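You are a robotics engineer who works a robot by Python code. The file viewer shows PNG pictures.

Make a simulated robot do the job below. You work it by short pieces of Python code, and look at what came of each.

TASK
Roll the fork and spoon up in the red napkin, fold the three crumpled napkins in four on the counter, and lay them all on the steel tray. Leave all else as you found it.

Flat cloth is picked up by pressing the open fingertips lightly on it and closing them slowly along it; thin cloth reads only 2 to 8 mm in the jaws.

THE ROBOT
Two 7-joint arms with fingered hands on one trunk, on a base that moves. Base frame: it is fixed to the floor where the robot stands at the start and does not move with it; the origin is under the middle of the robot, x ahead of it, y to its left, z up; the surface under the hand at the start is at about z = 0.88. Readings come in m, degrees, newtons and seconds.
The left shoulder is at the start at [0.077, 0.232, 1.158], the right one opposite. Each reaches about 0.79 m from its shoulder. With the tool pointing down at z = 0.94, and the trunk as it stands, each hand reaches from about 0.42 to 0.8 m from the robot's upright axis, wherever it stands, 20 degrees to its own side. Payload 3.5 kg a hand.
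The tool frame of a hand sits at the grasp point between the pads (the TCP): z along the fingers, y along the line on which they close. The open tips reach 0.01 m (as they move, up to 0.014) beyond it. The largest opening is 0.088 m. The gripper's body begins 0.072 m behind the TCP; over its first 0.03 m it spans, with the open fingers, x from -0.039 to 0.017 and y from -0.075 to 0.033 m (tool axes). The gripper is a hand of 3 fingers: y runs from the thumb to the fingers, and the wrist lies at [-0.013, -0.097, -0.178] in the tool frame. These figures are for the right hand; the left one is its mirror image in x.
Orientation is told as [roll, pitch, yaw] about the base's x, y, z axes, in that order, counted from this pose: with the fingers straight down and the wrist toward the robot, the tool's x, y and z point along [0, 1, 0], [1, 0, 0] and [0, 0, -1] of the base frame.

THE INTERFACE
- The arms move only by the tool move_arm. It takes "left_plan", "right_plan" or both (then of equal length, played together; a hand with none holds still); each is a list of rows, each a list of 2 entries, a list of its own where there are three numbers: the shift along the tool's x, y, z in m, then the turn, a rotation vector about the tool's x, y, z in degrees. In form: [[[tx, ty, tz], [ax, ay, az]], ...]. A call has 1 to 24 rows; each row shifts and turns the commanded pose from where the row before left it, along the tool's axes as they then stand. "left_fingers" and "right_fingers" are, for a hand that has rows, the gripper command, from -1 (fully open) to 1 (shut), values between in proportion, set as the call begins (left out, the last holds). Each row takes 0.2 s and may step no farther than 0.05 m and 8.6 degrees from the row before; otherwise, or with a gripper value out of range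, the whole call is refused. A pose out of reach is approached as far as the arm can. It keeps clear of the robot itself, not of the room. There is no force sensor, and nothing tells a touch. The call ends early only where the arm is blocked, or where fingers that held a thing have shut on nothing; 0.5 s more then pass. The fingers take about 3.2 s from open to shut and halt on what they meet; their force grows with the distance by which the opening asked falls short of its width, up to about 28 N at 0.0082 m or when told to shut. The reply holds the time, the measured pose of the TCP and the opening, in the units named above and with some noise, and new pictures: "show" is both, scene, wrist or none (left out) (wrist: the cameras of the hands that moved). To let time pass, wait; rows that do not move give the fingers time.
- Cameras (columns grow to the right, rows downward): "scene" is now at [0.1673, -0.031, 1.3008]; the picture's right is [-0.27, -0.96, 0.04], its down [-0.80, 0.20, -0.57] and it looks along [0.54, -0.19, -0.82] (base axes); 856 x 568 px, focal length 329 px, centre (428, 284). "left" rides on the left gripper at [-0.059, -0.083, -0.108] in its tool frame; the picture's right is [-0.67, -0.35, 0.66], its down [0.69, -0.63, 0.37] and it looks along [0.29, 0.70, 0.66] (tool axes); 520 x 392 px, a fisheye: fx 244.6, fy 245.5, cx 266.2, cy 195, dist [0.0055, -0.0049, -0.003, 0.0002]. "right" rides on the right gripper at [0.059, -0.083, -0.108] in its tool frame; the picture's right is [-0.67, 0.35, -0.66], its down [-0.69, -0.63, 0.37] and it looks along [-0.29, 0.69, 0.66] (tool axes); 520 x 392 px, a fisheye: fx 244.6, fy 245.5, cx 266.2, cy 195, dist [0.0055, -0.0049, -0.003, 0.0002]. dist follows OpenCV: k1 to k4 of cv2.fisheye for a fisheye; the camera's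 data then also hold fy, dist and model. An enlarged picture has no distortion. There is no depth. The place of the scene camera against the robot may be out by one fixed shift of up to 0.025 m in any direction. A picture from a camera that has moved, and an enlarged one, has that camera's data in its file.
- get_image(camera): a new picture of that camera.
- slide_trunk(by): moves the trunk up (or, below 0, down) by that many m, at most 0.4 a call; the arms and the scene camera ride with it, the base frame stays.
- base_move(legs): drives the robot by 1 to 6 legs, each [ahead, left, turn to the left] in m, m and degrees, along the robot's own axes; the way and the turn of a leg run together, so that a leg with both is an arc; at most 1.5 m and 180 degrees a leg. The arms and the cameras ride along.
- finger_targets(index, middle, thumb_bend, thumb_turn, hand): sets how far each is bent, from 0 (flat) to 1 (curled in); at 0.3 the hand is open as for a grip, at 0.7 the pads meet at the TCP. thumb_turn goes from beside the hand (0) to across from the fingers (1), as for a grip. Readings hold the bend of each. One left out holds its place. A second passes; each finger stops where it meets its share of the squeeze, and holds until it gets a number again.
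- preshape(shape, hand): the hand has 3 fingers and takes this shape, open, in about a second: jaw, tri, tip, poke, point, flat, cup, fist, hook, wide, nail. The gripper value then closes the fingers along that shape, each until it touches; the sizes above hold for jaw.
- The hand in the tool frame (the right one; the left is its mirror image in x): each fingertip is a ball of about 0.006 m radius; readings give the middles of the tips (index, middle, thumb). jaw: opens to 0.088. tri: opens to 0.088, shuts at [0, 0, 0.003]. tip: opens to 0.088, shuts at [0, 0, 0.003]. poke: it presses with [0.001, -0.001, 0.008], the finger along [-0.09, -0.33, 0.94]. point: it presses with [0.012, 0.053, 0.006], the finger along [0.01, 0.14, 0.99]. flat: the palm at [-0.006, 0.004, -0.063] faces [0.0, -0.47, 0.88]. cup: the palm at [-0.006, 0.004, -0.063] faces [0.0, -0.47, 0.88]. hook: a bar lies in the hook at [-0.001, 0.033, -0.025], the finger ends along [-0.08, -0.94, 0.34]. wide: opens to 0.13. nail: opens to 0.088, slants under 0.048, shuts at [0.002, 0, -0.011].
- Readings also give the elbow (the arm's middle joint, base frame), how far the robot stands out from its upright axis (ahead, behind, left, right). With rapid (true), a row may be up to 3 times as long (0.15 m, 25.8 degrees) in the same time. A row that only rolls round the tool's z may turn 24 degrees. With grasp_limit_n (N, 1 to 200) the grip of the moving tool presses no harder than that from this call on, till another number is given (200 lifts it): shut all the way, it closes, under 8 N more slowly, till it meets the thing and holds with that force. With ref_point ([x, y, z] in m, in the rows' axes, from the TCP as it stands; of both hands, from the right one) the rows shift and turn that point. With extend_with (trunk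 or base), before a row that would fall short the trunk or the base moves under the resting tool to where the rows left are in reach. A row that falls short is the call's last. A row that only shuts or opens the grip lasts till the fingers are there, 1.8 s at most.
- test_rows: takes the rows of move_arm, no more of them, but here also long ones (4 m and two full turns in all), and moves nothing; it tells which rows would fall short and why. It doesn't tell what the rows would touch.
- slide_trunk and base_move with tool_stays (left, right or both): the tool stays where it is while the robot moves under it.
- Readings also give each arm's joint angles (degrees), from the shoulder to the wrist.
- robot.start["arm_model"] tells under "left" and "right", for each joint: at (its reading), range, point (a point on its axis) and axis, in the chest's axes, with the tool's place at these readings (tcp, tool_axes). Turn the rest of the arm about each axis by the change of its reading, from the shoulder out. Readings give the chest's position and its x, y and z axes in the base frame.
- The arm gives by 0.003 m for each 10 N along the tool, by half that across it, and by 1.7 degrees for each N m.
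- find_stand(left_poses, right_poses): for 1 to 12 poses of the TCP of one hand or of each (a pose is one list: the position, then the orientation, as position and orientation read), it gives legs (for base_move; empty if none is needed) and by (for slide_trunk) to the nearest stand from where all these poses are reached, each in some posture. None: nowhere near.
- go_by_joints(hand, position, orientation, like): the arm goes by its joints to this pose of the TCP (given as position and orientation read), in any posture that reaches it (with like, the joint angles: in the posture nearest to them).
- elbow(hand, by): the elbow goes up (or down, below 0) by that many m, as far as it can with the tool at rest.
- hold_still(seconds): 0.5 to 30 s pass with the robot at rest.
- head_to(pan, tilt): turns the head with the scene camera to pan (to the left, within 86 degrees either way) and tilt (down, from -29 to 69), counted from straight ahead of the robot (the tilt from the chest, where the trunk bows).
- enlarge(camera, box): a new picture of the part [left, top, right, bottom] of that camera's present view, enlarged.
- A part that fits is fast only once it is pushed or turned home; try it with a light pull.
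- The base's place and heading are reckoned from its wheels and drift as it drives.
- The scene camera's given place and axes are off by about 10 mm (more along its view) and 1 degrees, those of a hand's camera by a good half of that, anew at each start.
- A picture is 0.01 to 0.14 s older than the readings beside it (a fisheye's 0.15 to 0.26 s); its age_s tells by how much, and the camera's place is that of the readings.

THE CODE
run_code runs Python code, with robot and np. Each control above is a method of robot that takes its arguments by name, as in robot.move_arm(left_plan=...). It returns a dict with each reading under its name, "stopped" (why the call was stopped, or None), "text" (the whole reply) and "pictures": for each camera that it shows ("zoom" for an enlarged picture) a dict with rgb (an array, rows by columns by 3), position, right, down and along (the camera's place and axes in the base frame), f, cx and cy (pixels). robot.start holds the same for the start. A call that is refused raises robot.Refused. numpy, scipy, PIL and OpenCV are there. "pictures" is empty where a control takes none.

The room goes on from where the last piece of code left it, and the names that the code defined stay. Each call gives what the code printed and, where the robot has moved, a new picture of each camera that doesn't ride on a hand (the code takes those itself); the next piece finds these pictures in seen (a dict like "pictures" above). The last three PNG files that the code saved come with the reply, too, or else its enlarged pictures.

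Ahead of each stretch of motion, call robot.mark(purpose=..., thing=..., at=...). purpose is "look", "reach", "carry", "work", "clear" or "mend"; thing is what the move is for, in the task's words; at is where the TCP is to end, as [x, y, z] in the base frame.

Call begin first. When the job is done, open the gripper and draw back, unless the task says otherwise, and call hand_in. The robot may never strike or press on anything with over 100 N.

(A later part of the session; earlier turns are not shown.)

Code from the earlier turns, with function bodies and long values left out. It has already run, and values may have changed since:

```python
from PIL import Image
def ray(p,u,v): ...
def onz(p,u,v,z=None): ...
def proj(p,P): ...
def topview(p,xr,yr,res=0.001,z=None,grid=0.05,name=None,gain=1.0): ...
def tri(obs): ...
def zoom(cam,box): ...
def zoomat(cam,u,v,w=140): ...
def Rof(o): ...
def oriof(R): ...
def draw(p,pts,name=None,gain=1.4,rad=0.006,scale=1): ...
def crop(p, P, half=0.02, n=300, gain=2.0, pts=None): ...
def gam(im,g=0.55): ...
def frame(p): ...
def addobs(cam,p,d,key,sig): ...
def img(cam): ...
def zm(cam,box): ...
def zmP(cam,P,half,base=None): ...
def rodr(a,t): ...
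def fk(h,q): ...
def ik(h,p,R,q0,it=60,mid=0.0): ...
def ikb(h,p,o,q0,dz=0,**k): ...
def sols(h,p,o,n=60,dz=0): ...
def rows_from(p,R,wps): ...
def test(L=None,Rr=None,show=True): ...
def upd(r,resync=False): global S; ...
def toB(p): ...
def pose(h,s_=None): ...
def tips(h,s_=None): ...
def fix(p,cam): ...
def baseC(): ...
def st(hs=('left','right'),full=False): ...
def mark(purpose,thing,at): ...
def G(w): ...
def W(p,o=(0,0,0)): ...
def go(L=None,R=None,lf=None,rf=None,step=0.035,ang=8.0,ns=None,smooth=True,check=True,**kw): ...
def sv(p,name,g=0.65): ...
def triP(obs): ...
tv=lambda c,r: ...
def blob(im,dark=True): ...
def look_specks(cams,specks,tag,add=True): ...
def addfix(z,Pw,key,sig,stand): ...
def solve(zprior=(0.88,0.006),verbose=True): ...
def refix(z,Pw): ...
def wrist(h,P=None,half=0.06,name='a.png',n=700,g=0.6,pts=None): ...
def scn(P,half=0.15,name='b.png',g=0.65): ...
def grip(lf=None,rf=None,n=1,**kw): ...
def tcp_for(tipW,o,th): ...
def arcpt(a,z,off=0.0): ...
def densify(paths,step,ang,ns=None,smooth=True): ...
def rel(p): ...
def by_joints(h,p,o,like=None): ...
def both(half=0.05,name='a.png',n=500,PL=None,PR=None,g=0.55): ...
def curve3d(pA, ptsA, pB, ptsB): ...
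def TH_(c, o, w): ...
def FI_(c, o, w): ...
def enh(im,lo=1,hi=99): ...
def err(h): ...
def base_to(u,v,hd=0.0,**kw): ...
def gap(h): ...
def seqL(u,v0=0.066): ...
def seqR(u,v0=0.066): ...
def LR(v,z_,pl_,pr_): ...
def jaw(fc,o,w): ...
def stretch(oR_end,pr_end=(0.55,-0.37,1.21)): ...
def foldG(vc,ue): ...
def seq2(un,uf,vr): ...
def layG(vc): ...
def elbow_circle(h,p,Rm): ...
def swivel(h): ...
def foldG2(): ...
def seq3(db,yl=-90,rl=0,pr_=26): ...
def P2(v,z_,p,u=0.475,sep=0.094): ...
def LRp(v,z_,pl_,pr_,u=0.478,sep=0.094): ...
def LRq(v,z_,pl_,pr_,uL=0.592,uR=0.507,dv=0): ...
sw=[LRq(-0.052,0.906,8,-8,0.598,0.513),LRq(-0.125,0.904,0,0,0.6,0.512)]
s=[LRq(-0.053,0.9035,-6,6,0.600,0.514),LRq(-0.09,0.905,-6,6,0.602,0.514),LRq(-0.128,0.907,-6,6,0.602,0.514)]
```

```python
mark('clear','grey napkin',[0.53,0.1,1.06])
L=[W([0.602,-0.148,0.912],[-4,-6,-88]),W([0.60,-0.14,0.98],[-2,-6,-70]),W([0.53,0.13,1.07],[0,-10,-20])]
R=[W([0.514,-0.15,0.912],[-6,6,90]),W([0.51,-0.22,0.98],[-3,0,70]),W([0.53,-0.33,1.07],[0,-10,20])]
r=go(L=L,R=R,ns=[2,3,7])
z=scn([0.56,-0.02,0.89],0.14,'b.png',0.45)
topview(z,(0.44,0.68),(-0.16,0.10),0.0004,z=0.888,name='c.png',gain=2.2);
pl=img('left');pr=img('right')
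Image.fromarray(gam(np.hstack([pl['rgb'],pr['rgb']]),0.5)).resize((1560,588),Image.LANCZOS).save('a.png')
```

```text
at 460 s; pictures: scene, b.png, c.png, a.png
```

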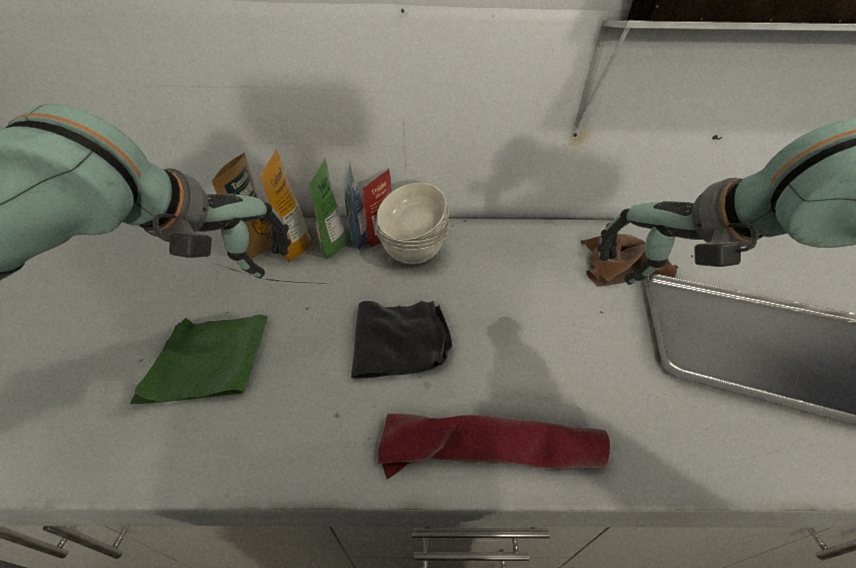

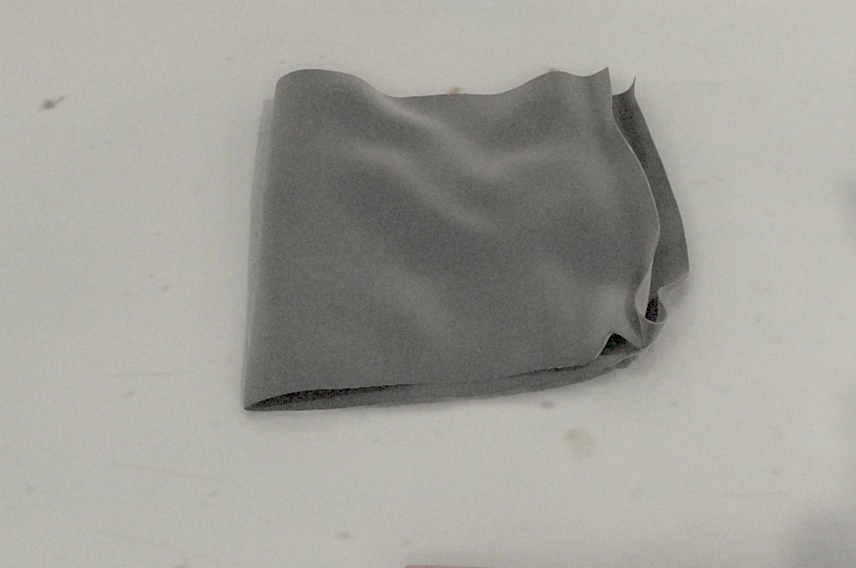

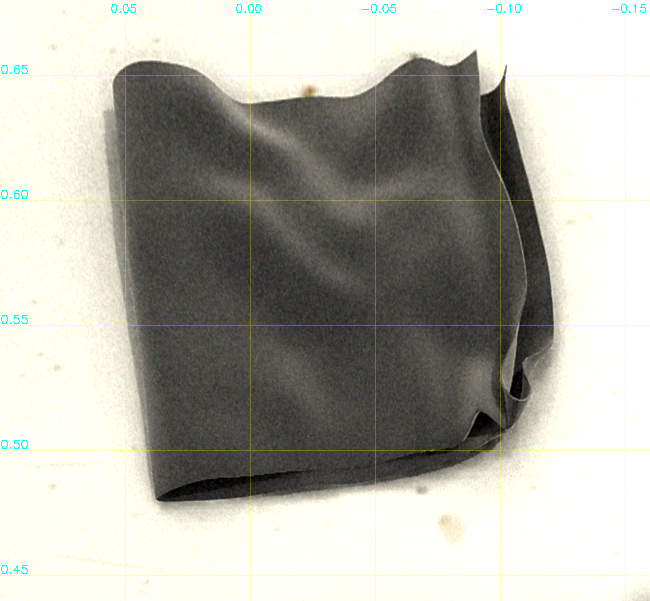

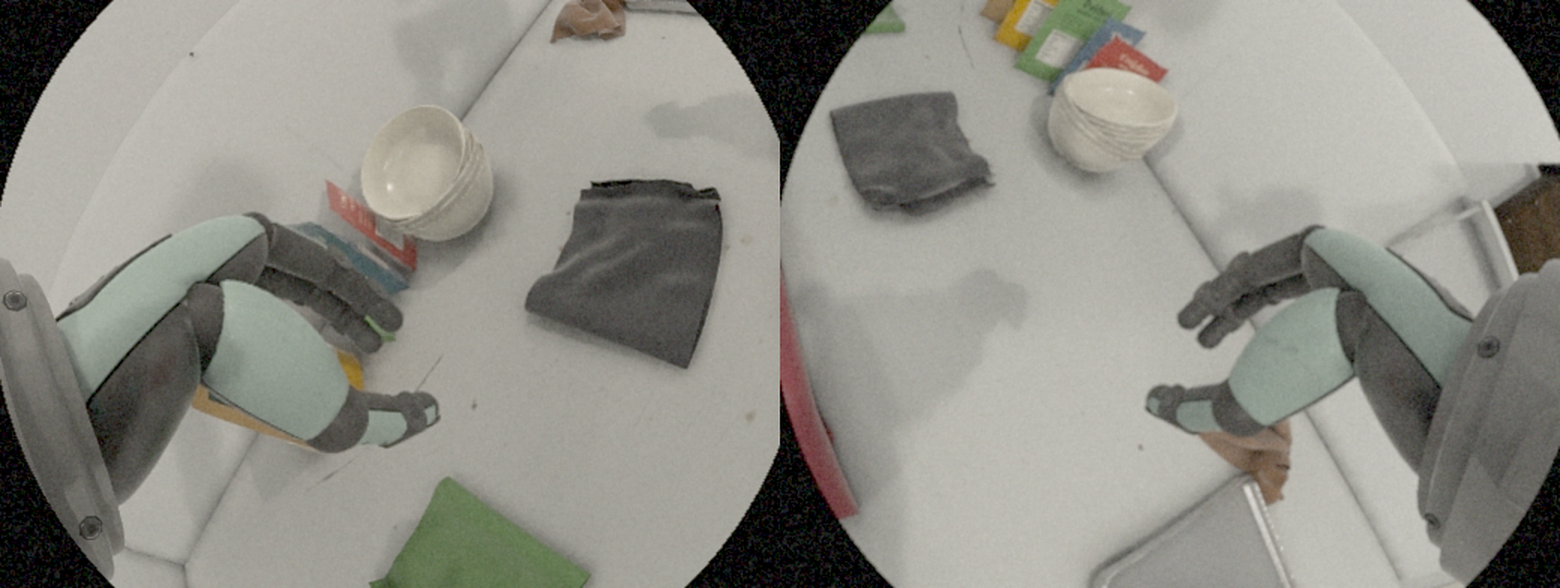

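```python
import inspect
st(['left','right'],True)
p=img('scene')
sv(p['rgb'],'a.png') if False else None
from PIL import Image
Image.fromarray(p['rgb']).resize((1284,852)).save('a.png')
```

```text
left [0.5298 0.1296 1.0704] [  0.   -9.8 -20.3] w 0.0308 err [-0.2 -0.4  0.4] bend [0.57, 0.56, 0.56, 1.0] q [63.8, 71.8, -30.5, 117.5, 92.6, -86.7, 62.6] el [0.25 0.4  1.13]
right [ 0.5289 -0.3293  1.0697] [-0.1 -9.9 20. ] w 0.0318 err [-1.1  0.7 -0.3] bend [0.56, 0.56, 0.54, 1.0] q [108.3, 91.1, -91.3, 118.5, 92.0, -51.1, 55.0] el [ 0.2  -0.58  1.25]
t 460.3 base (array([-0.0011, -0.0842]), -0.09999999999999964) chestz 1.1385
at 460 s; pictures: a.png
```

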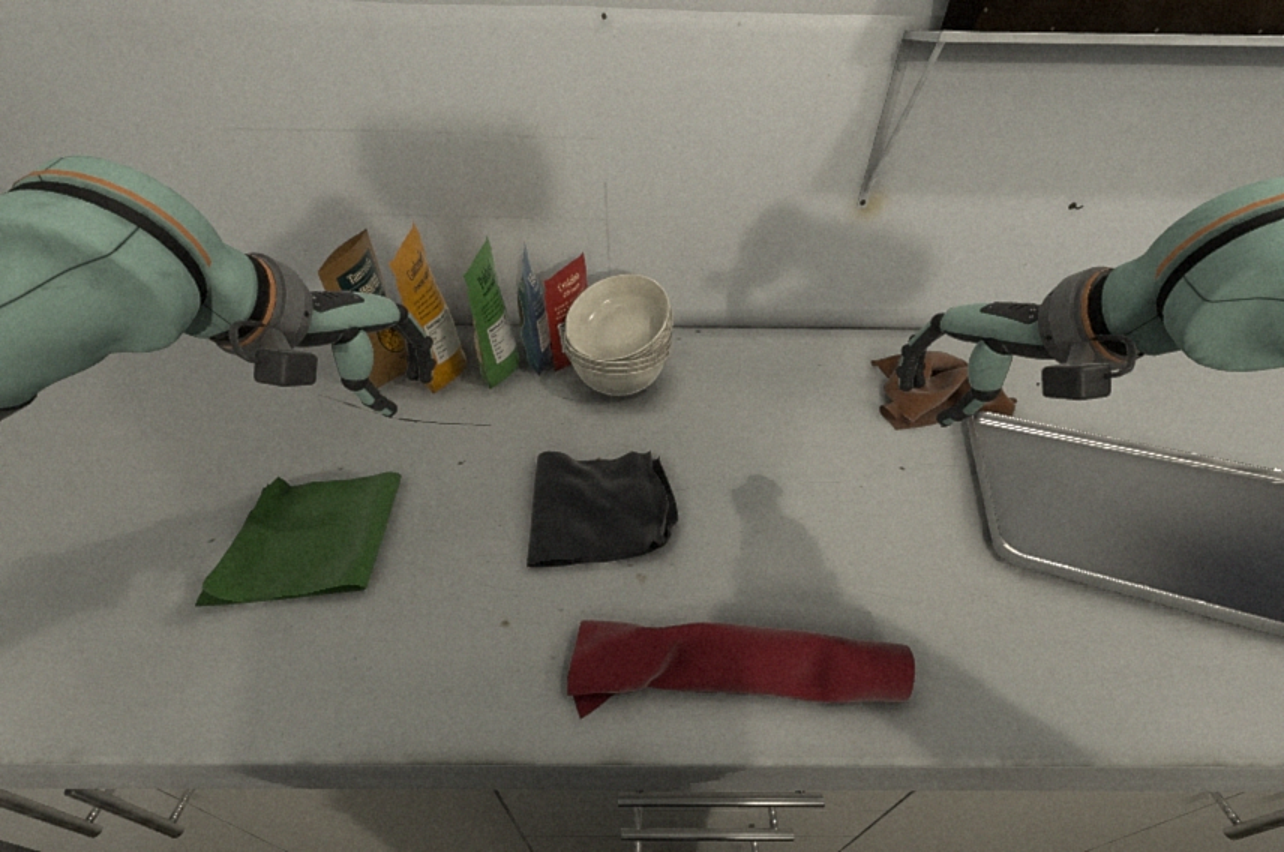

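```python
pA=scn([0.79,-0.55,0.90],0.15,'b.png',0.6)
q,im=wrist('right',[0.79,-0.55,0.90],0.16,'a.png',700,0.6)
print(pA.keys(), q.keys())
```

```text
dict_keys(['position', 'right', 'down', 'along', 'f', 'cx', 'cy', 'age_s', 'rgb', 'fixed', 'raw', 'cam']) dict_keys(['position', 'right', 'down', 'along', 'f', 'cx', 'cy', 'rgb'])
at 460 s; pictures: b.png, a.png
```

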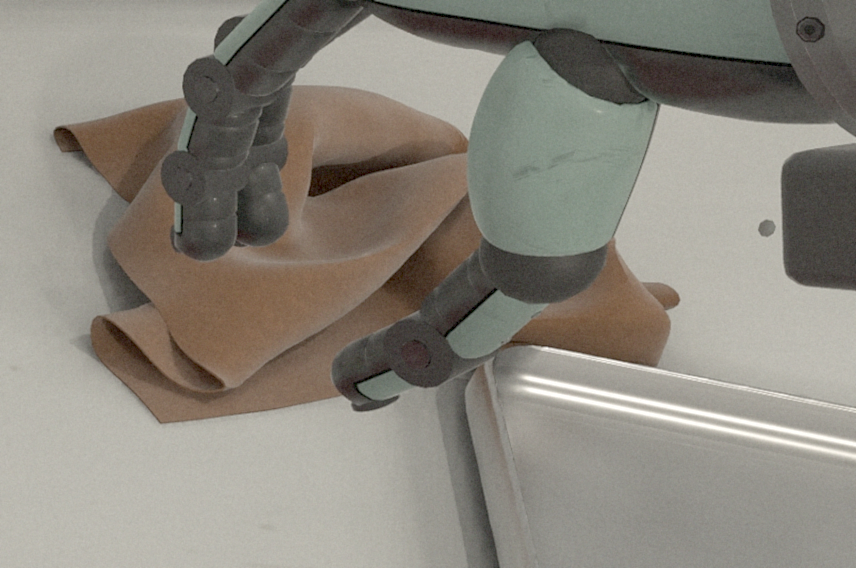

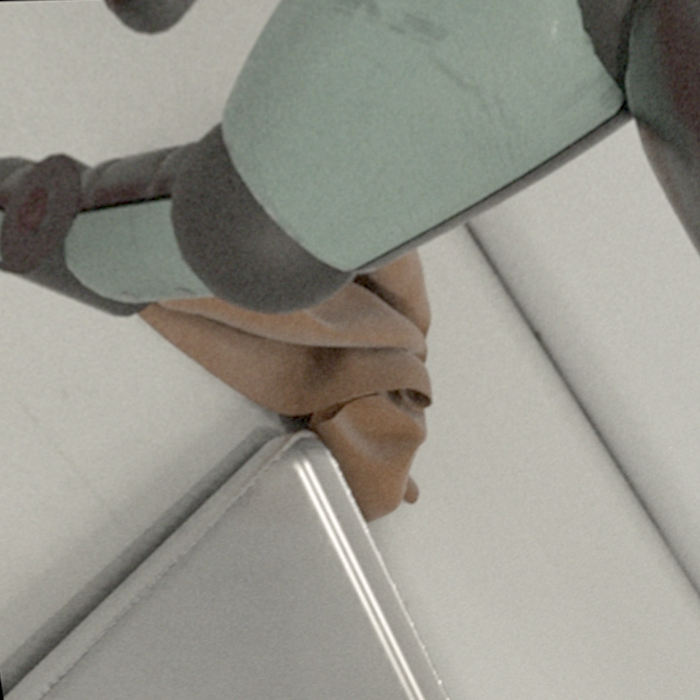

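```python
mark('reach','brown crumpled napkin',[0.53,-0.545,1.07])
r=base_to(0.0,-0.30)
st(['left','right'],True)
p=img('scene')
Image.fromarray(p['rgb']).resize((1284,852)).save('a.png')
pB=scn([0.79,-0.55,0.90],0.15,'b.png',0.6)
q,im=wrist('right',[0.77,-0.52,0.90],0.14,'c.png',700,0.6)
```

```text
left [ 0.5318 -0.0889  1.0708] [  0.1  -9.8 -20.3] w 0.0308 err [0. 0. 0.] bend [0.57, 0.56, 0.56, 1.0] q [63.8, 71.8, -30.5, 117.6, 92.6, -86.7, 62.6] el [0.25 0.18 1.13]
right [ 0.5315 -0.5478  1.069 ] [-0.  -9.9 20. ] w 0.0318 err [0. 0. 0.] bend [0.56, 0.56, 0.54, 1.0] q [108.3, 91.1, -91.3, 118.4, 92.0, -51.0, 54.9] el [ 0.2  -0.79  1.25]
t 462.4 base (array([-0.0057, -0.3023]), 0.20000000000000107) chestz 1.1385
at 462 s; pictures: scene, a.png, b.png, c.png
```

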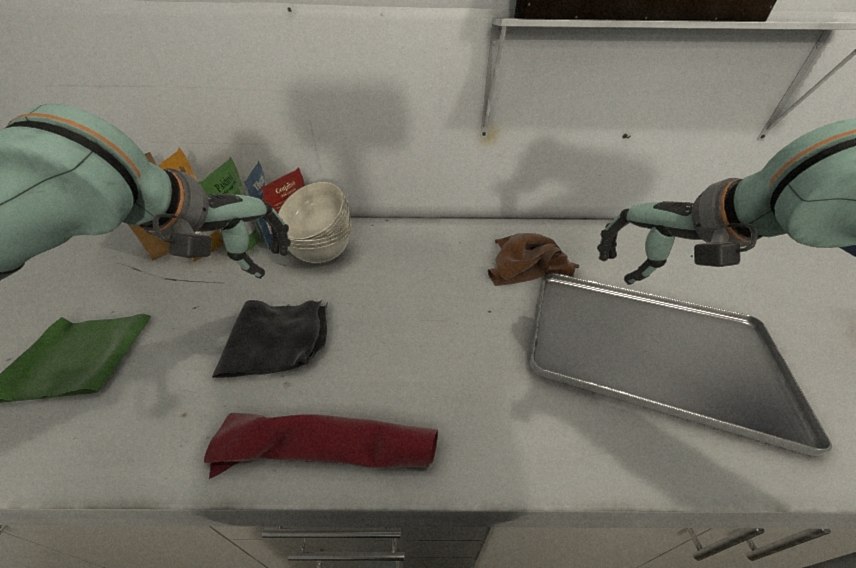

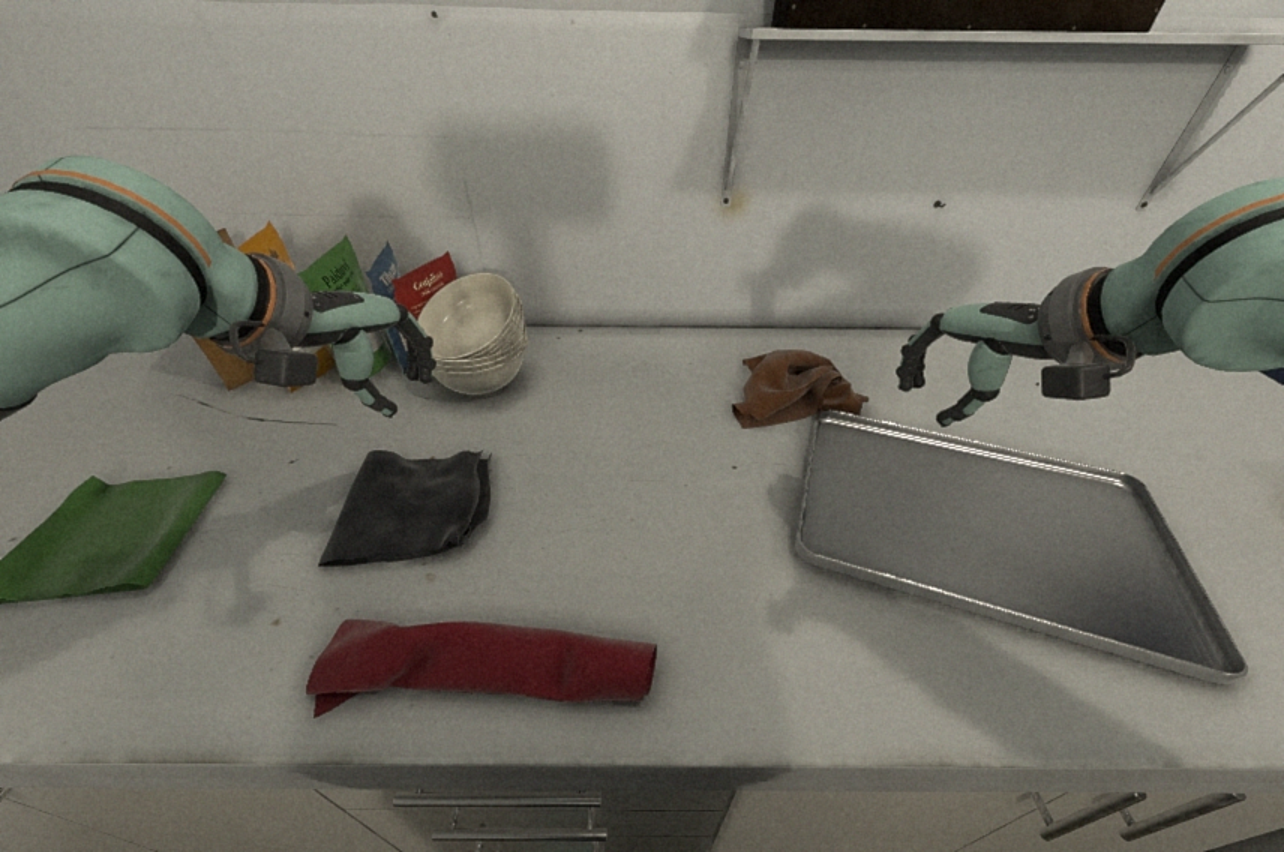

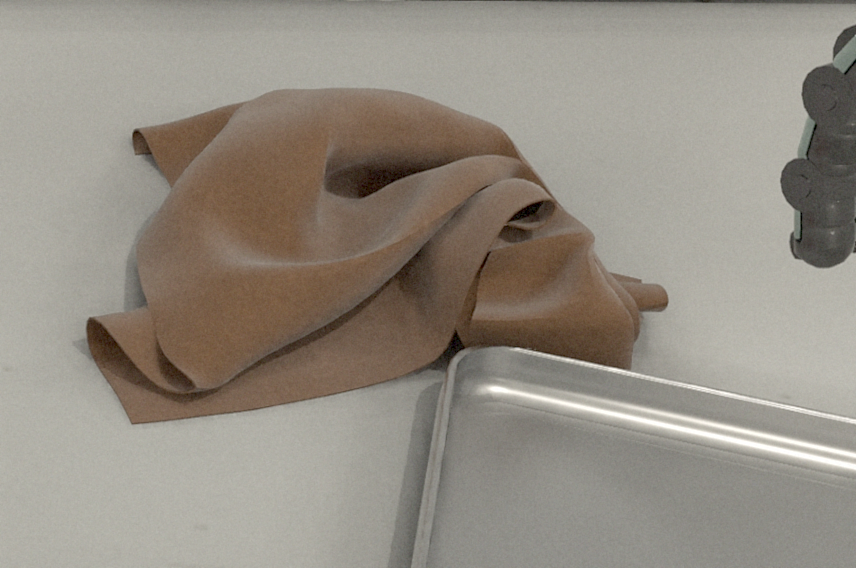

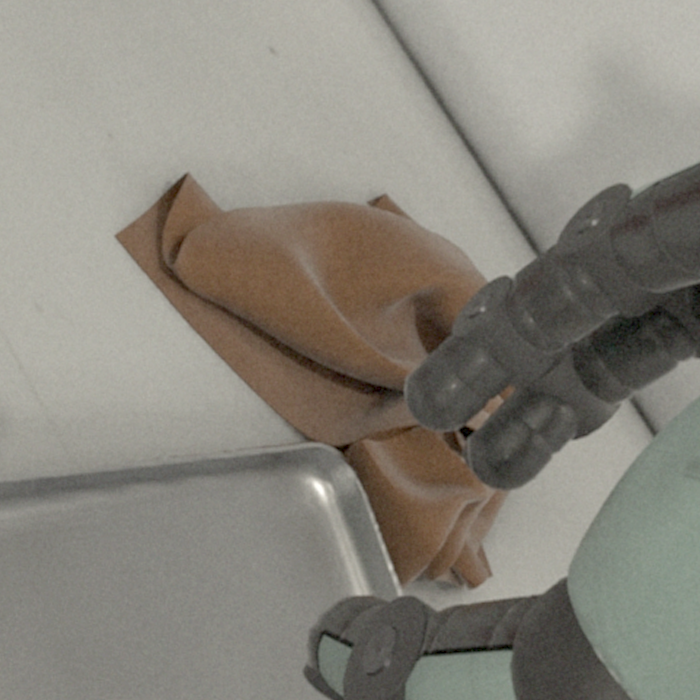

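```python
print('corner',tri([(pB,133,423),(q,116,236)]), onz(pB,133,423,0.882), onz(q,116,236,0.882))
print('curl',tri([(pB,90,319),(q,188,173)]))
print('fold2',tri([(pB,200,388),(q,172,272)]))
print('farleft',tri([(pB,134,130),(q,386,194)]))
print('edge at tray',tri([(pB,440,357),(q,335,446)]))
print('tray corner',tri([(pB,466,349),(q,335,447)]))
ql,im=wrist('left',[0.75,-0.48,0.90],0.09,'a.png',700,0.6)
pC=scn([0.735,-0.45,0.89],0.06,'b.png',0.6)
```

```text
corner (array([ 0.7159, -0.4374,  0.8792]), array([0.002, 0.002])) [ 0.7156 -0.4367  0.882 ] [ 0.71   -0.4389  0.882 ]
curl (array([ 0.7565, -0.4266,  0.8917]), array([0.0017, 0.0017]))
fold2 (array([ 0.7236, -0.4596,  0.8873]), array([0.0028, 0.0028]))
farleft (array([ 0.8959, -0.463 ,  0.8812]), array([0.0013, 0.0013]))
edge at tray (array([ 0.7559, -0.5491,  0.8792]), array([0.0007, 0.0007]))
tray corner (array([ 0.7338, -0.5476,  0.8985]), array([0.0019, 0.0019]))
at 462 s; pictures: a.png, b.png
```

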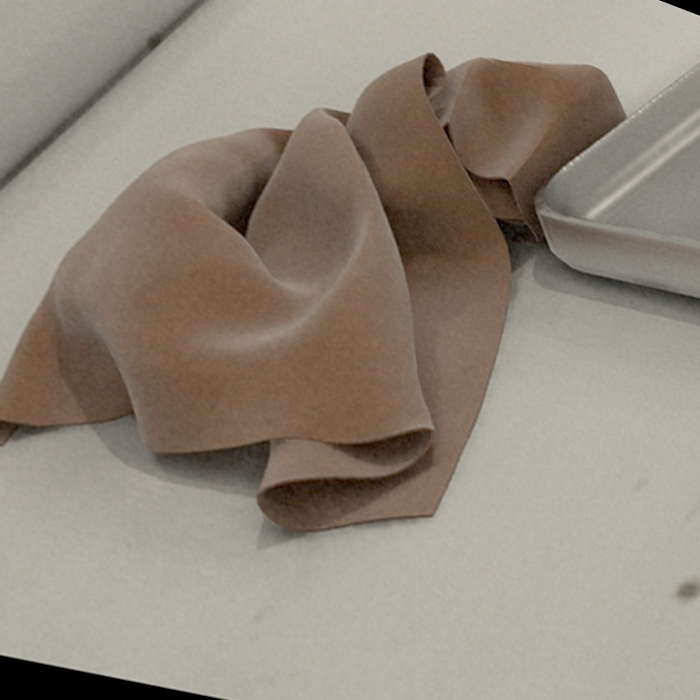

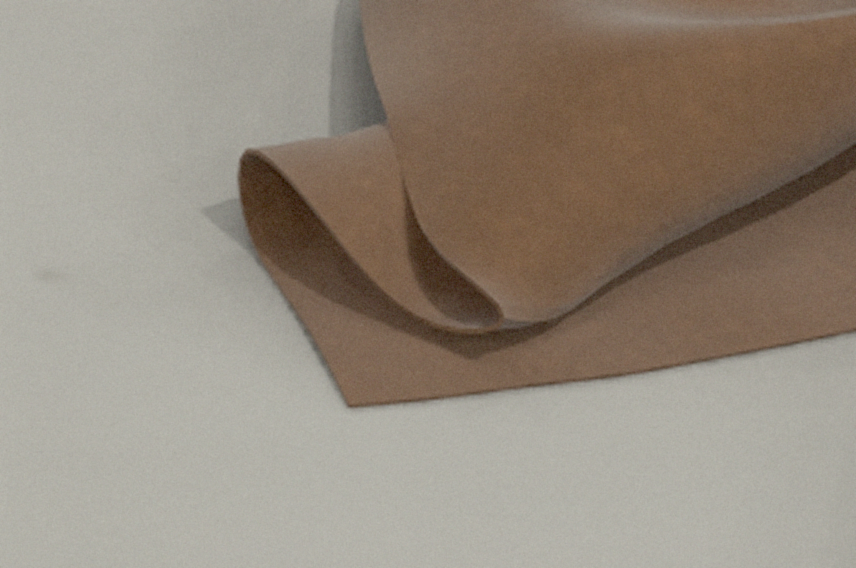

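```python
print('corner',tri([(ql,433,516),(q,116,236)]), tri([(ql,433,516),(q,116,236),(pC,350,405)]))
print('S tip',tri([(ql,432,430),(pC,500,315)]))
print('curl',tri([(ql,258,497),(pC,242,165),(q,188,173)]))
print('dimple',tri([(ql,235,345),(pB,235,250),(q,305,255)]))
print('dimple2',tri([(ql,320,305),(pB,300,262),(q,345,325)]))
print('top edge',tri([(ql,150,450),(pB,137,250)]))
print('edge pt',onz(ql,505,300,0.882),onz(ql,310,530,0.882))
print(TH_([0.72,-0.44,0.89],[0,-25,-27],0.04))
for o in ([0,-25,-27],[0,-25,-15],[10,-25,-20]):
    c=np.array([0.719,-0.441,0.8865])
    t=TH_(c+[0,0,0.03],o,0.045); t2=TH_(c,o,0.045)
    print(o,t)
```

```text
corner (array([ 0.7103, -0.4387,  0.8808]), array([0.0007, 0.0007])) (array([ 0.711 , -0.4375,  0.8821]), array([0.0022, 0.0014, 0.0033]))
S tip (array([ 0.7144, -0.4544,  0.8961]), array([0.0024, 0.0024]))
curl (array([ 0.7508, -0.4267,  0.8944]), array([0.0016, 0.0025, 0.0013]))
dimple (array([ 0.7831, -0.478 ,  0.9024]), array([0.0022, 0.0023, 0.0042]))
dimple2 (array([ 0.7818, -0.5072,  0.8968]), array([0.0034, 0.0056, 0.003 ]))
top edge (array([ 0.8018, -0.4494,  0.8906]), array([0.0003, 0.0003]))
edge pt [ 0.734  -0.5281  0.882 ] [ 0.7404 -0.4297  0.882 ]
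(array([ 0.7402, -0.4503,  0.9033]), array([[ 0.454 ,  0.8075,  0.3766],
       [ 0.891 , -0.4115, -0.1919],
       [ 0.    ,  0.4226, -0.9063]]))
[0, -25, -27] (array([ 0.7412, -0.4523,  0.9309]), array([[ 0.454 ,  0.8075,  0.3766],
       [ 0.891 , -0.4115, -0.1919],
       [ 0.    ,  0.4226, -0.9063]]))
[0, -25, -15] (array([ 0.7431, -0.4475,  0.9309]), array([[ 0.2588,  0.8754,  0.4082],
       [ 0.9659, -0.2346, -0.1094],
       [ 0.    ,  0.4226, -0.9063]]))
[10, -25, -20] (array([ 0.7423, -0.4499,  0.9309]), array([[ 0.2679,  0.8517,  0.4505],
       [ 0.9505, -0.31  ,  0.0208],
       [ 0.1574,  0.4226, -0.8925]]))
at 462 s; pictures: none, as the robot has not moved
```

```python
o=[0,-25,-24]; c=np.array([0.718,-0.4415,0.8865]); w=0.045
R=[TH_(c+[-0.05,-0.01,0.09],[0,-21,-12],w),TH_(c+[-0.004,0,0.022],o,w)]
t=test(None,R+[TH_(c,o,w)])
```

```text
ok
at 462 s; pictures: scene
```

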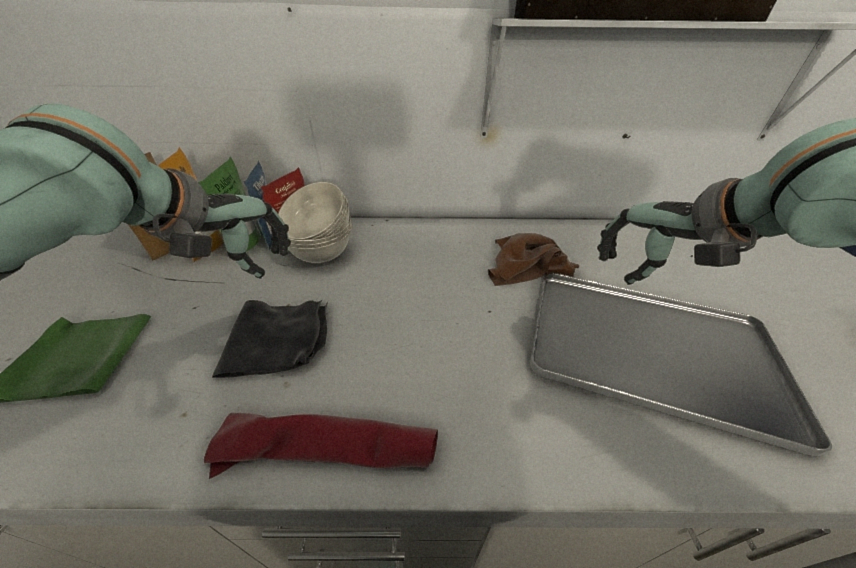

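```python
mark('reach','brown crumpled napkin',R[-1][0])
go(R=R,rf=G(w))
st(['right'],True); print(tips('right'))
q,im=wrist('right',[0.722,-0.445,0.892],0.045,'a.png',700,0.6)
ql,im=wrist('left',[0.725,-0.45,0.90],0.06,'b.png',700,0.6)
print(proj(q,[0.7105,-0.4385,0.882]),proj(ql,[0.7105,-0.4385,0.882]))
```

```text
right [ 0.7379 -0.4498  0.9223] [  0.  -24.9 -24.1] w 0.0444 err [ 1.1  1.9 -0.6] bend [0.5, 0.5, 0.5, 1.0] q [94.9, 32.2, -96.4, 62.7, 55.4, -76.5, 123.0] el [ 0.38 -0.58  1.14]
t 465.3 base (array([-0.0057, -0.3022]), 0.20000000000000107) chestz 1.1388
[[ 0.7641 -0.4561  0.9316]
 [ 0.7581 -0.4689  0.9314]
 [ 0.7141 -0.4397  0.9081]]
[269.9589 450.4154] [423.8305 476.923 ]
at 465 s; pictures: scene, a.png, b.png
```

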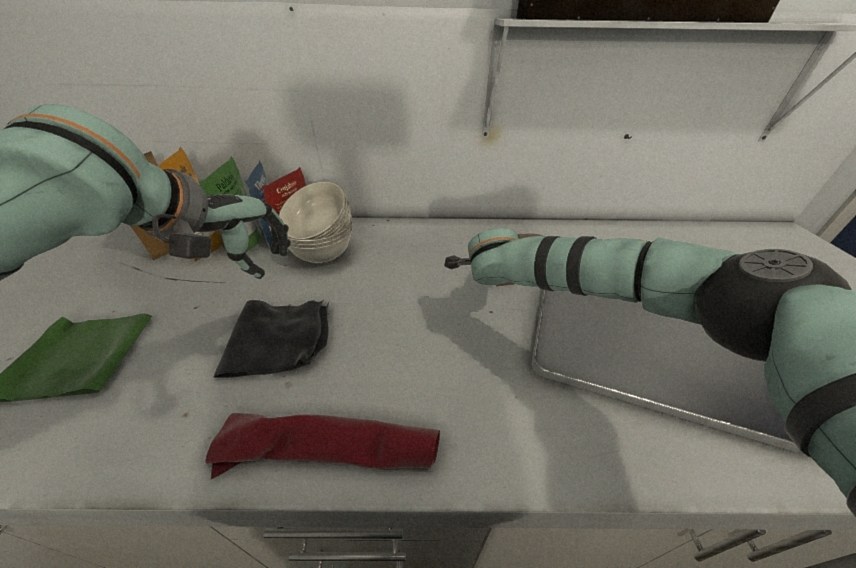

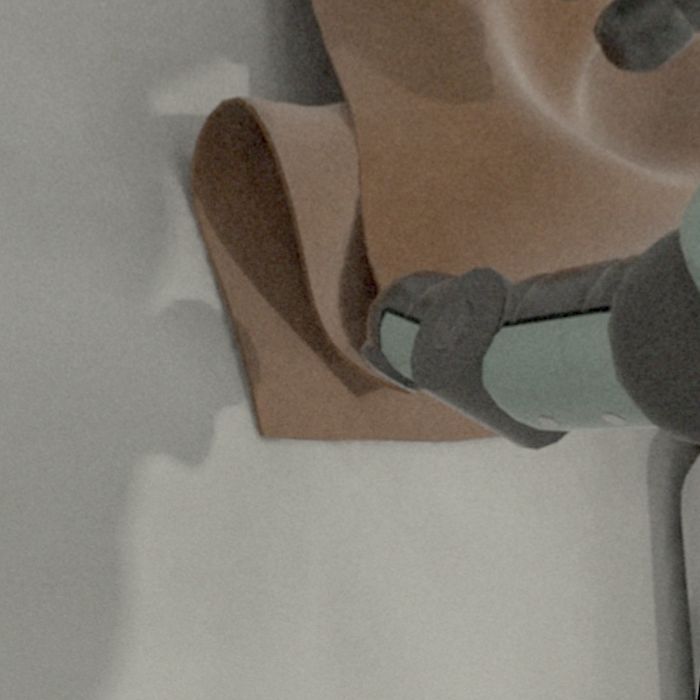

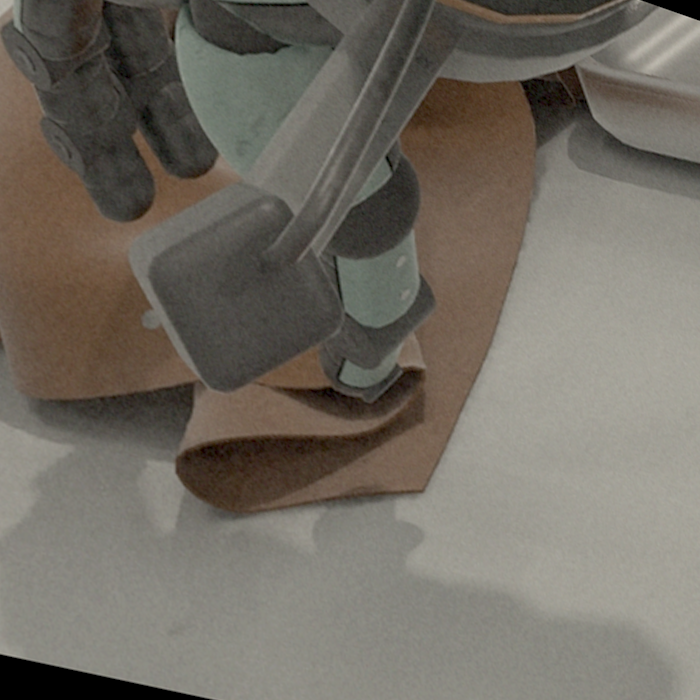

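```python
A=tri([(q,263,436),(ql,424,490)])[0]; print(A)
d=np.array([np.cos(np.radians(-27)),np.sin(np.radians(-27)),0])
c=np.array([A[0],A[1],0.8868])+0.0105*d-np.array([0.001,0.0015,-0.0005])
o=[0,-20,-24]
mark('work','brown crumpled napkin',TH_(c-0.07*d,o,w)[0])
go(R=[TH_(c+[-0.002,0.001,0.005],o,w),TH_(c,o,w)],ns=[2,2],smooth=False)
print(tips('right'),err('right'))
q0,im0=wrist('right',c,0.04,'c.png',600,0.6)
go(R=[TH_(c-0.07*d,o,w)],ns=[7])
st(['right'],True); print(tips('right'))
q,im=wrist('right',c-0.045*d,0.06,'a.png',700,0.6)
ql,im=wrist('left',c-0.03*d,0.09,'b.png',700,0.6)
```

```text
[ 0.7178 -0.4458  0.8732]
[[ 0.7777 -0.4681  0.9079]
 [ 0.7717 -0.4808  0.9078]
 [ 0.7261 -0.4509  0.8888]] [0.0009 0.0013 0.0013]
right [ 0.6881 -0.4297  0.9008] [ -0.1 -20.2 -24.1] w 0.045 err [0.5 1.3 1.3] bend [0.5, 0.5, 0.5, 1.0] q [94.0, 34.7, -95.6, 74.9, 60.3, -85.3, 130.1] el [ 0.38 -0.59  1.14]
t 468.1 base (array([-0.0057, -0.3022]), 0.20000000000000107) chestz 1.139
[[ 0.7149 -0.4363  0.9079]
 [ 0.7089 -0.4491  0.9078]
 [ 0.6633 -0.4191  0.8888]]
at 468 s; pictures: scene, c.png, a.png, b.png
```

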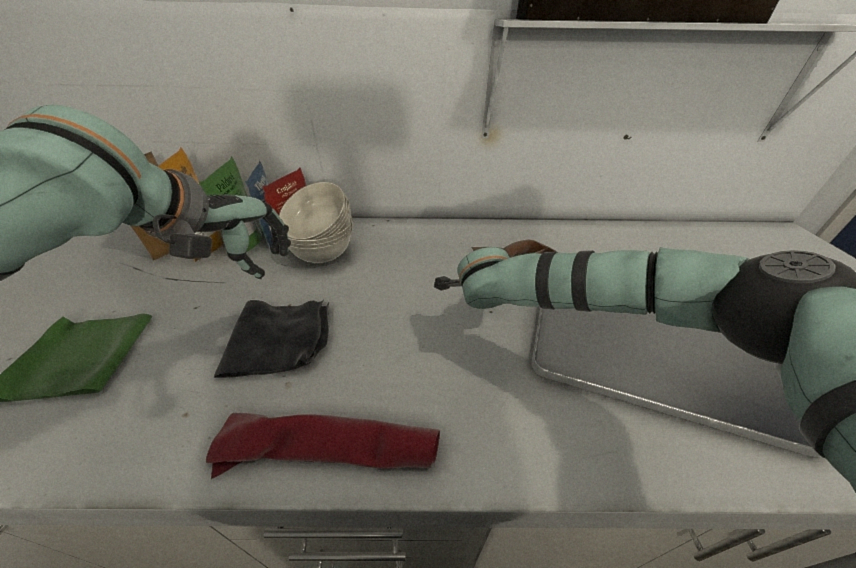

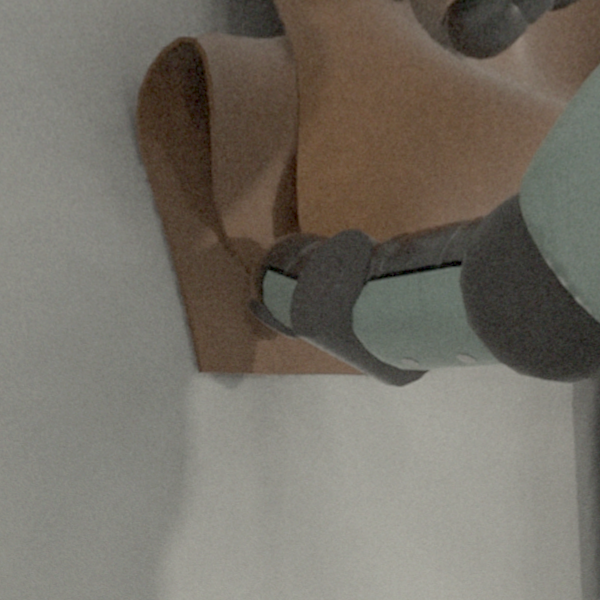

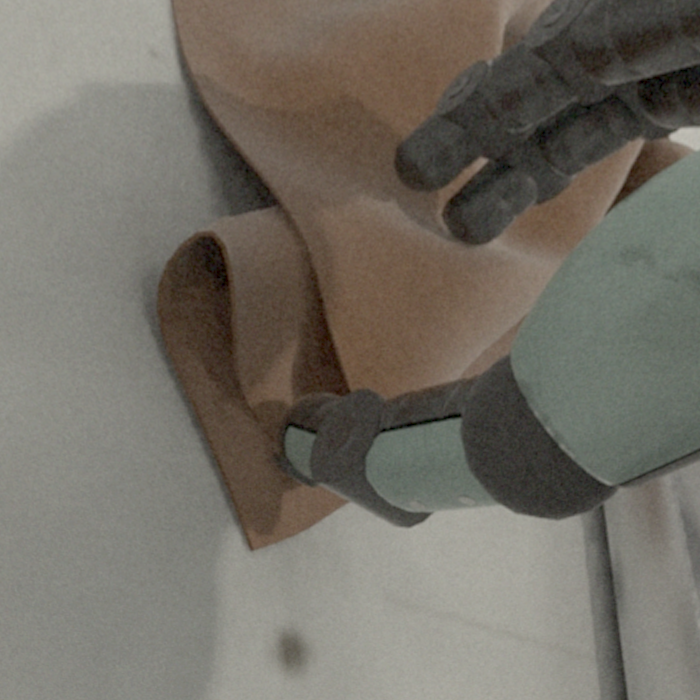

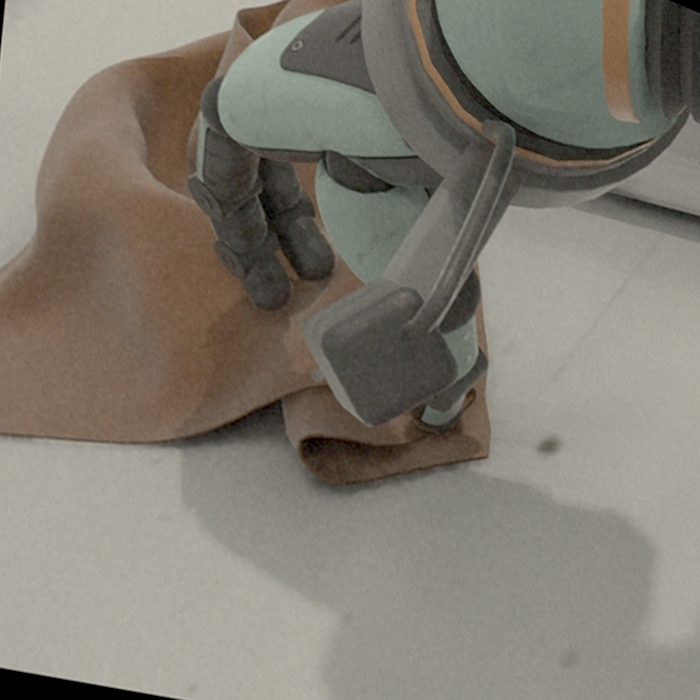

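```python
print(onz(q,251,549,0.882),onz(ql,489,458,0.882))
print(onz(q,175,370,0.882),onz(q,345,505,0.882))
print(onz(q,258,425,0.884), onz(ql,420,440,0.885))
```

```text
[ 0.6487 -0.4089  0.882 ] [ 0.6457 -0.408   0.882 ]
[ 0.6736 -0.3973  0.882 ] [ 0.6593 -0.4304  0.882 ]
[ 0.6675 -0.4108  0.884 ] [ 0.6641 -0.4089  0.885 ]
at 468 s; pictures: none, as the robot has not moved
```

```python
A=np.array([0.647,-0.4085,0.8865])
d=np.array([np.cos(np.radians(-20)),np.sin(np.radians(-20)),0])
e=np.array([0.0005,0.0013,0.0])
c0=tips('right')[2]
c=A+0.0075*d-e
o=[0,-20,-20]
mark('mend','brown crumpled napkin',TH_(c-0.07*d,o,w)[0])
go(R=[TH_(c0+[-0.008,0.006,0.010],o,w),TH_(c+[-0.003,0.003,0.008],o,w),TH_(c,o,w)],ns=[2,2,2],smooth=False)
print(tips('right'),err('right'))
q,im=wrist('right',c+0.02*d,0.045,'a.png',700,0.6)
ql,im=wrist('left',c+0.02*d,0.06,'b.png',700,0.6)
```

```text
[[ 0.7059 -0.4248  0.9075]
 [ 0.7009 -0.438   0.9074]
 [ 0.6531 -0.4117  0.8886]] [0.0005 0.001  0.0018]
at 470 s; pictures: scene, a.png, b.png
```

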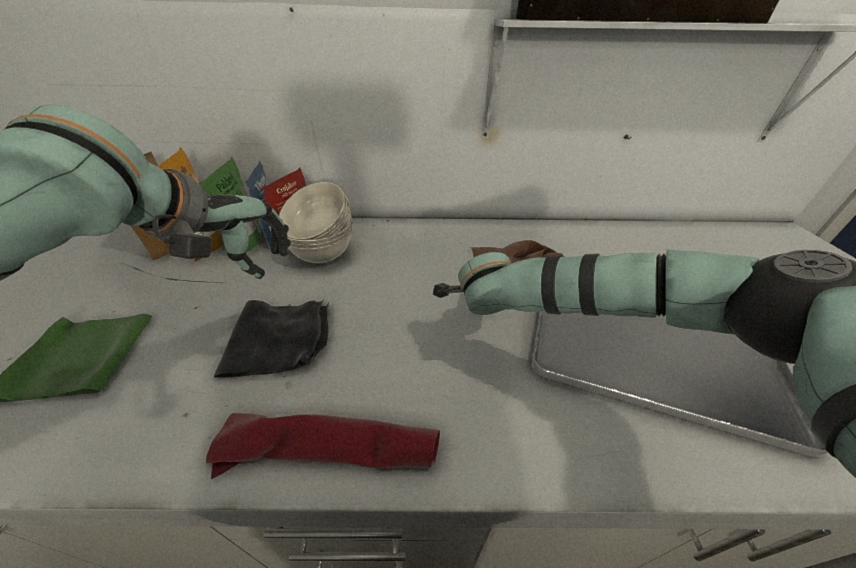

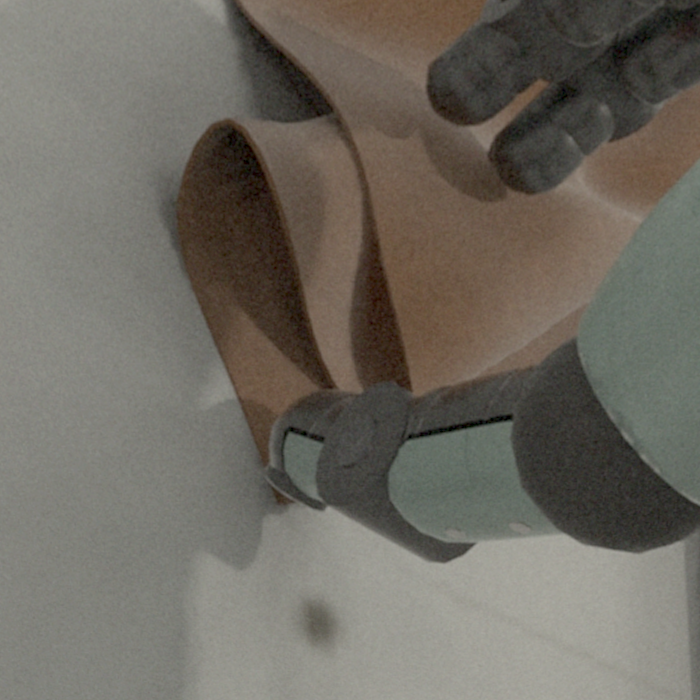

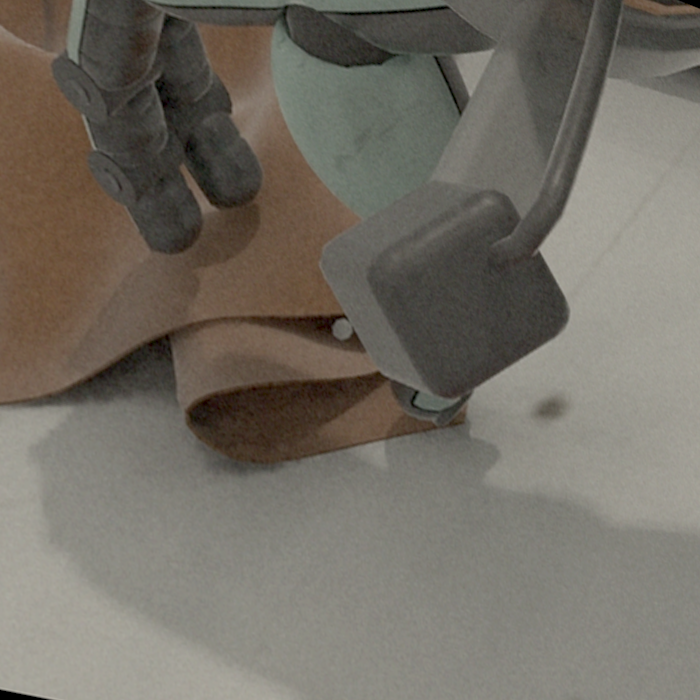

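```python
d2=np.array([np.cos(np.radians(-10)),np.sin(np.radians(-10)),0])
mark('work','brown crumpled napkin',TH_(c-0.07*d2,o,w)[0])
go(R=[TH_(c-0.07*d2,o,w)],ns=[8])
st(['right'],True); print(tips('right'))
c1=tips('right')[2]
q,im=wrist('right',c1+0.03*d,0.06,'a.png',700,0.6)
ql,im=wrist('left',c1+0.05*d,0.10,'b.png',700,0.6)
```

```text
right [ 0.6102 -0.4082  0.9005] [ -0.3 -19.9 -19.7] w 0.045 err [1.  1.  1.8] bend [0.5, 0.5, 0.49, 1.0] q [94.2, 40.2, -96.0, 97.1, 62.2, -98.7, 143.2] el [ 0.37 -0.62  1.15]
t 471.6 base (array([-0.0057, -0.3022]), 0.20000000000000107) chestz 1.1391
[[ 0.6375 -0.4127  0.9075]
 [ 0.6325 -0.4259  0.9073]
 [ 0.5855 -0.3989  0.8883]]
at 472 s; pictures: scene, a.png, b.png
```

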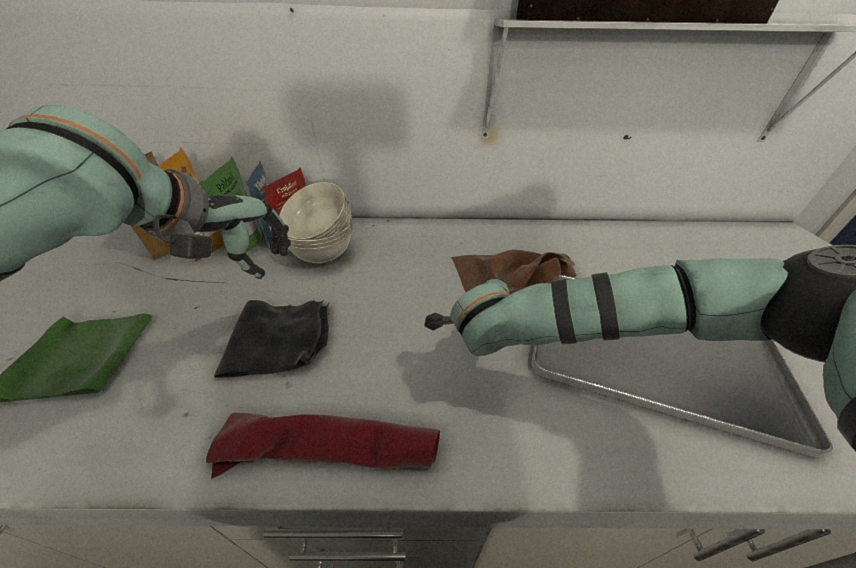

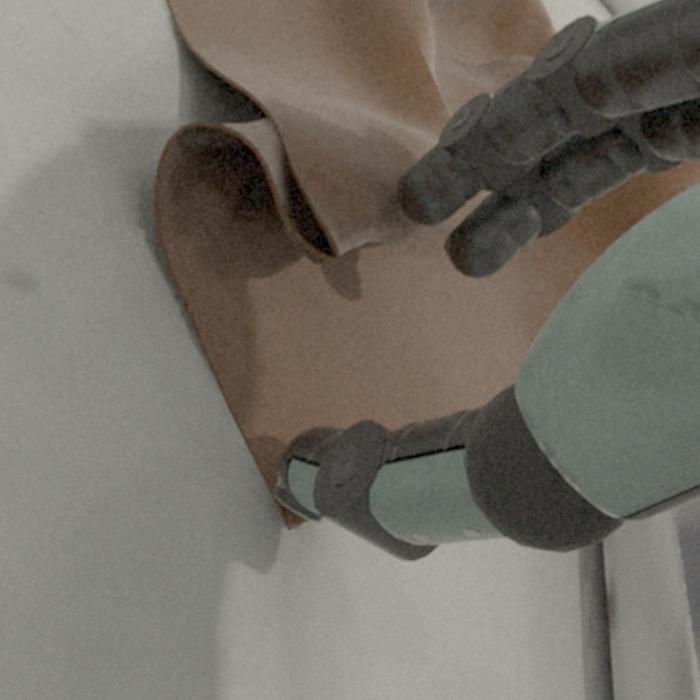

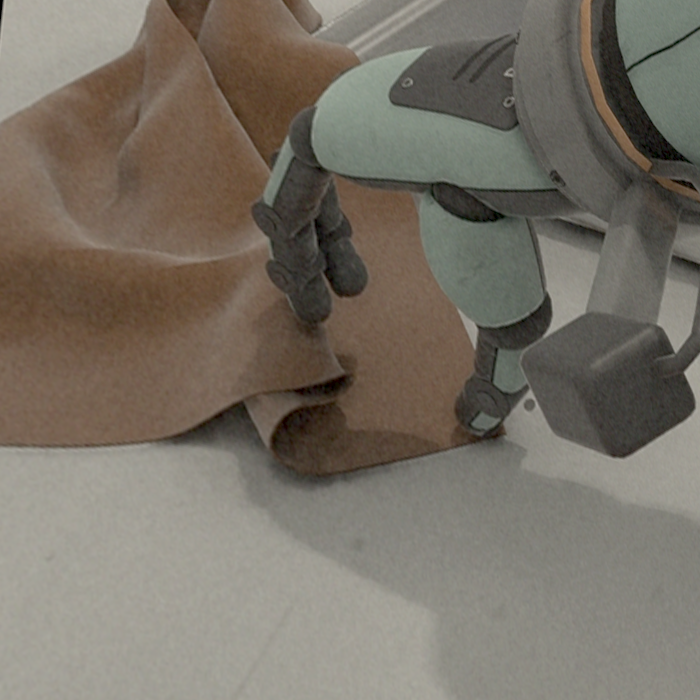

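```python
print([ (j['range']) for j in robot.start['arm_model']['right']['joints']] if 'joints' in robot.start['arm_model']['right'] else robot.start['arm_model']['right'].keys())
c1=c-0.07*d2
c2=c1-0.045*d2
w2=0.029
Rr=[TH_(c1-0.028*d2,[0,-12,-17],w2),TH_(c2+[0,0,-0.0012],[0,0,-14],w2)]
print(Rr[-1][0]); test(None,Rr)
```

```text
dict_keys(['at', 'range', 'point', 'axis', 'slides', 'tcp', 'tool_axes'])
[ 0.5604 -0.3974  0.8878]
ok
at 472 s; pictures: scene
```

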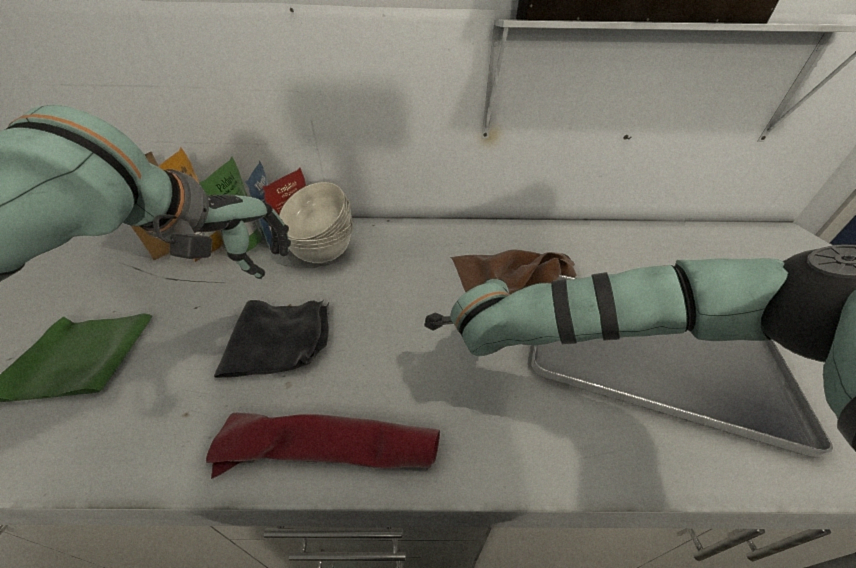

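```python
print(robot.start['arm_model']['right']['range'])
mark('reach','brown crumpled napkin',Rr[-1][0])
go(R=Rr,rf=G(w2),ns=[4,4])
st(['right'],True); print(tips('right'))
P=pose('right')[0]
q,im=wrist('right',P,0.05,'a.png',700,0.6)
ql,im=wrist('left',P+[0.06,0,0],0.13,'b.png',700,0.6)
```

```text
[[-66.0, 170.0], [-23.0, 147.0], [-147.0, 147.0], [2.0, 144.0], [-164.0, 164.0], [-164.0, 164.0], [-172.0, 172.0]]
right [ 0.5615 -0.3961  0.8905] [  0.1  -0.2 -13.9] w 0.0304 err [1.1 1.3 2.7] bend [0.57, 0.57, 0.57, 1.0] q [94.8, 45.3, -91.9, 100.9, 77.3, -87.9, 126.9] el [ 0.36 -0.64  1.16]
t 473.7 base (array([-0.0057, -0.3022]), 0.20000000000000107) chestz 1.139
[[ 0.5825 -0.396   0.8877]
 [ 0.5806 -0.4096  0.8873]
 [ 0.5391 -0.3905  0.8879]]
at 474 s; pictures: scene, a.png, b.png
```

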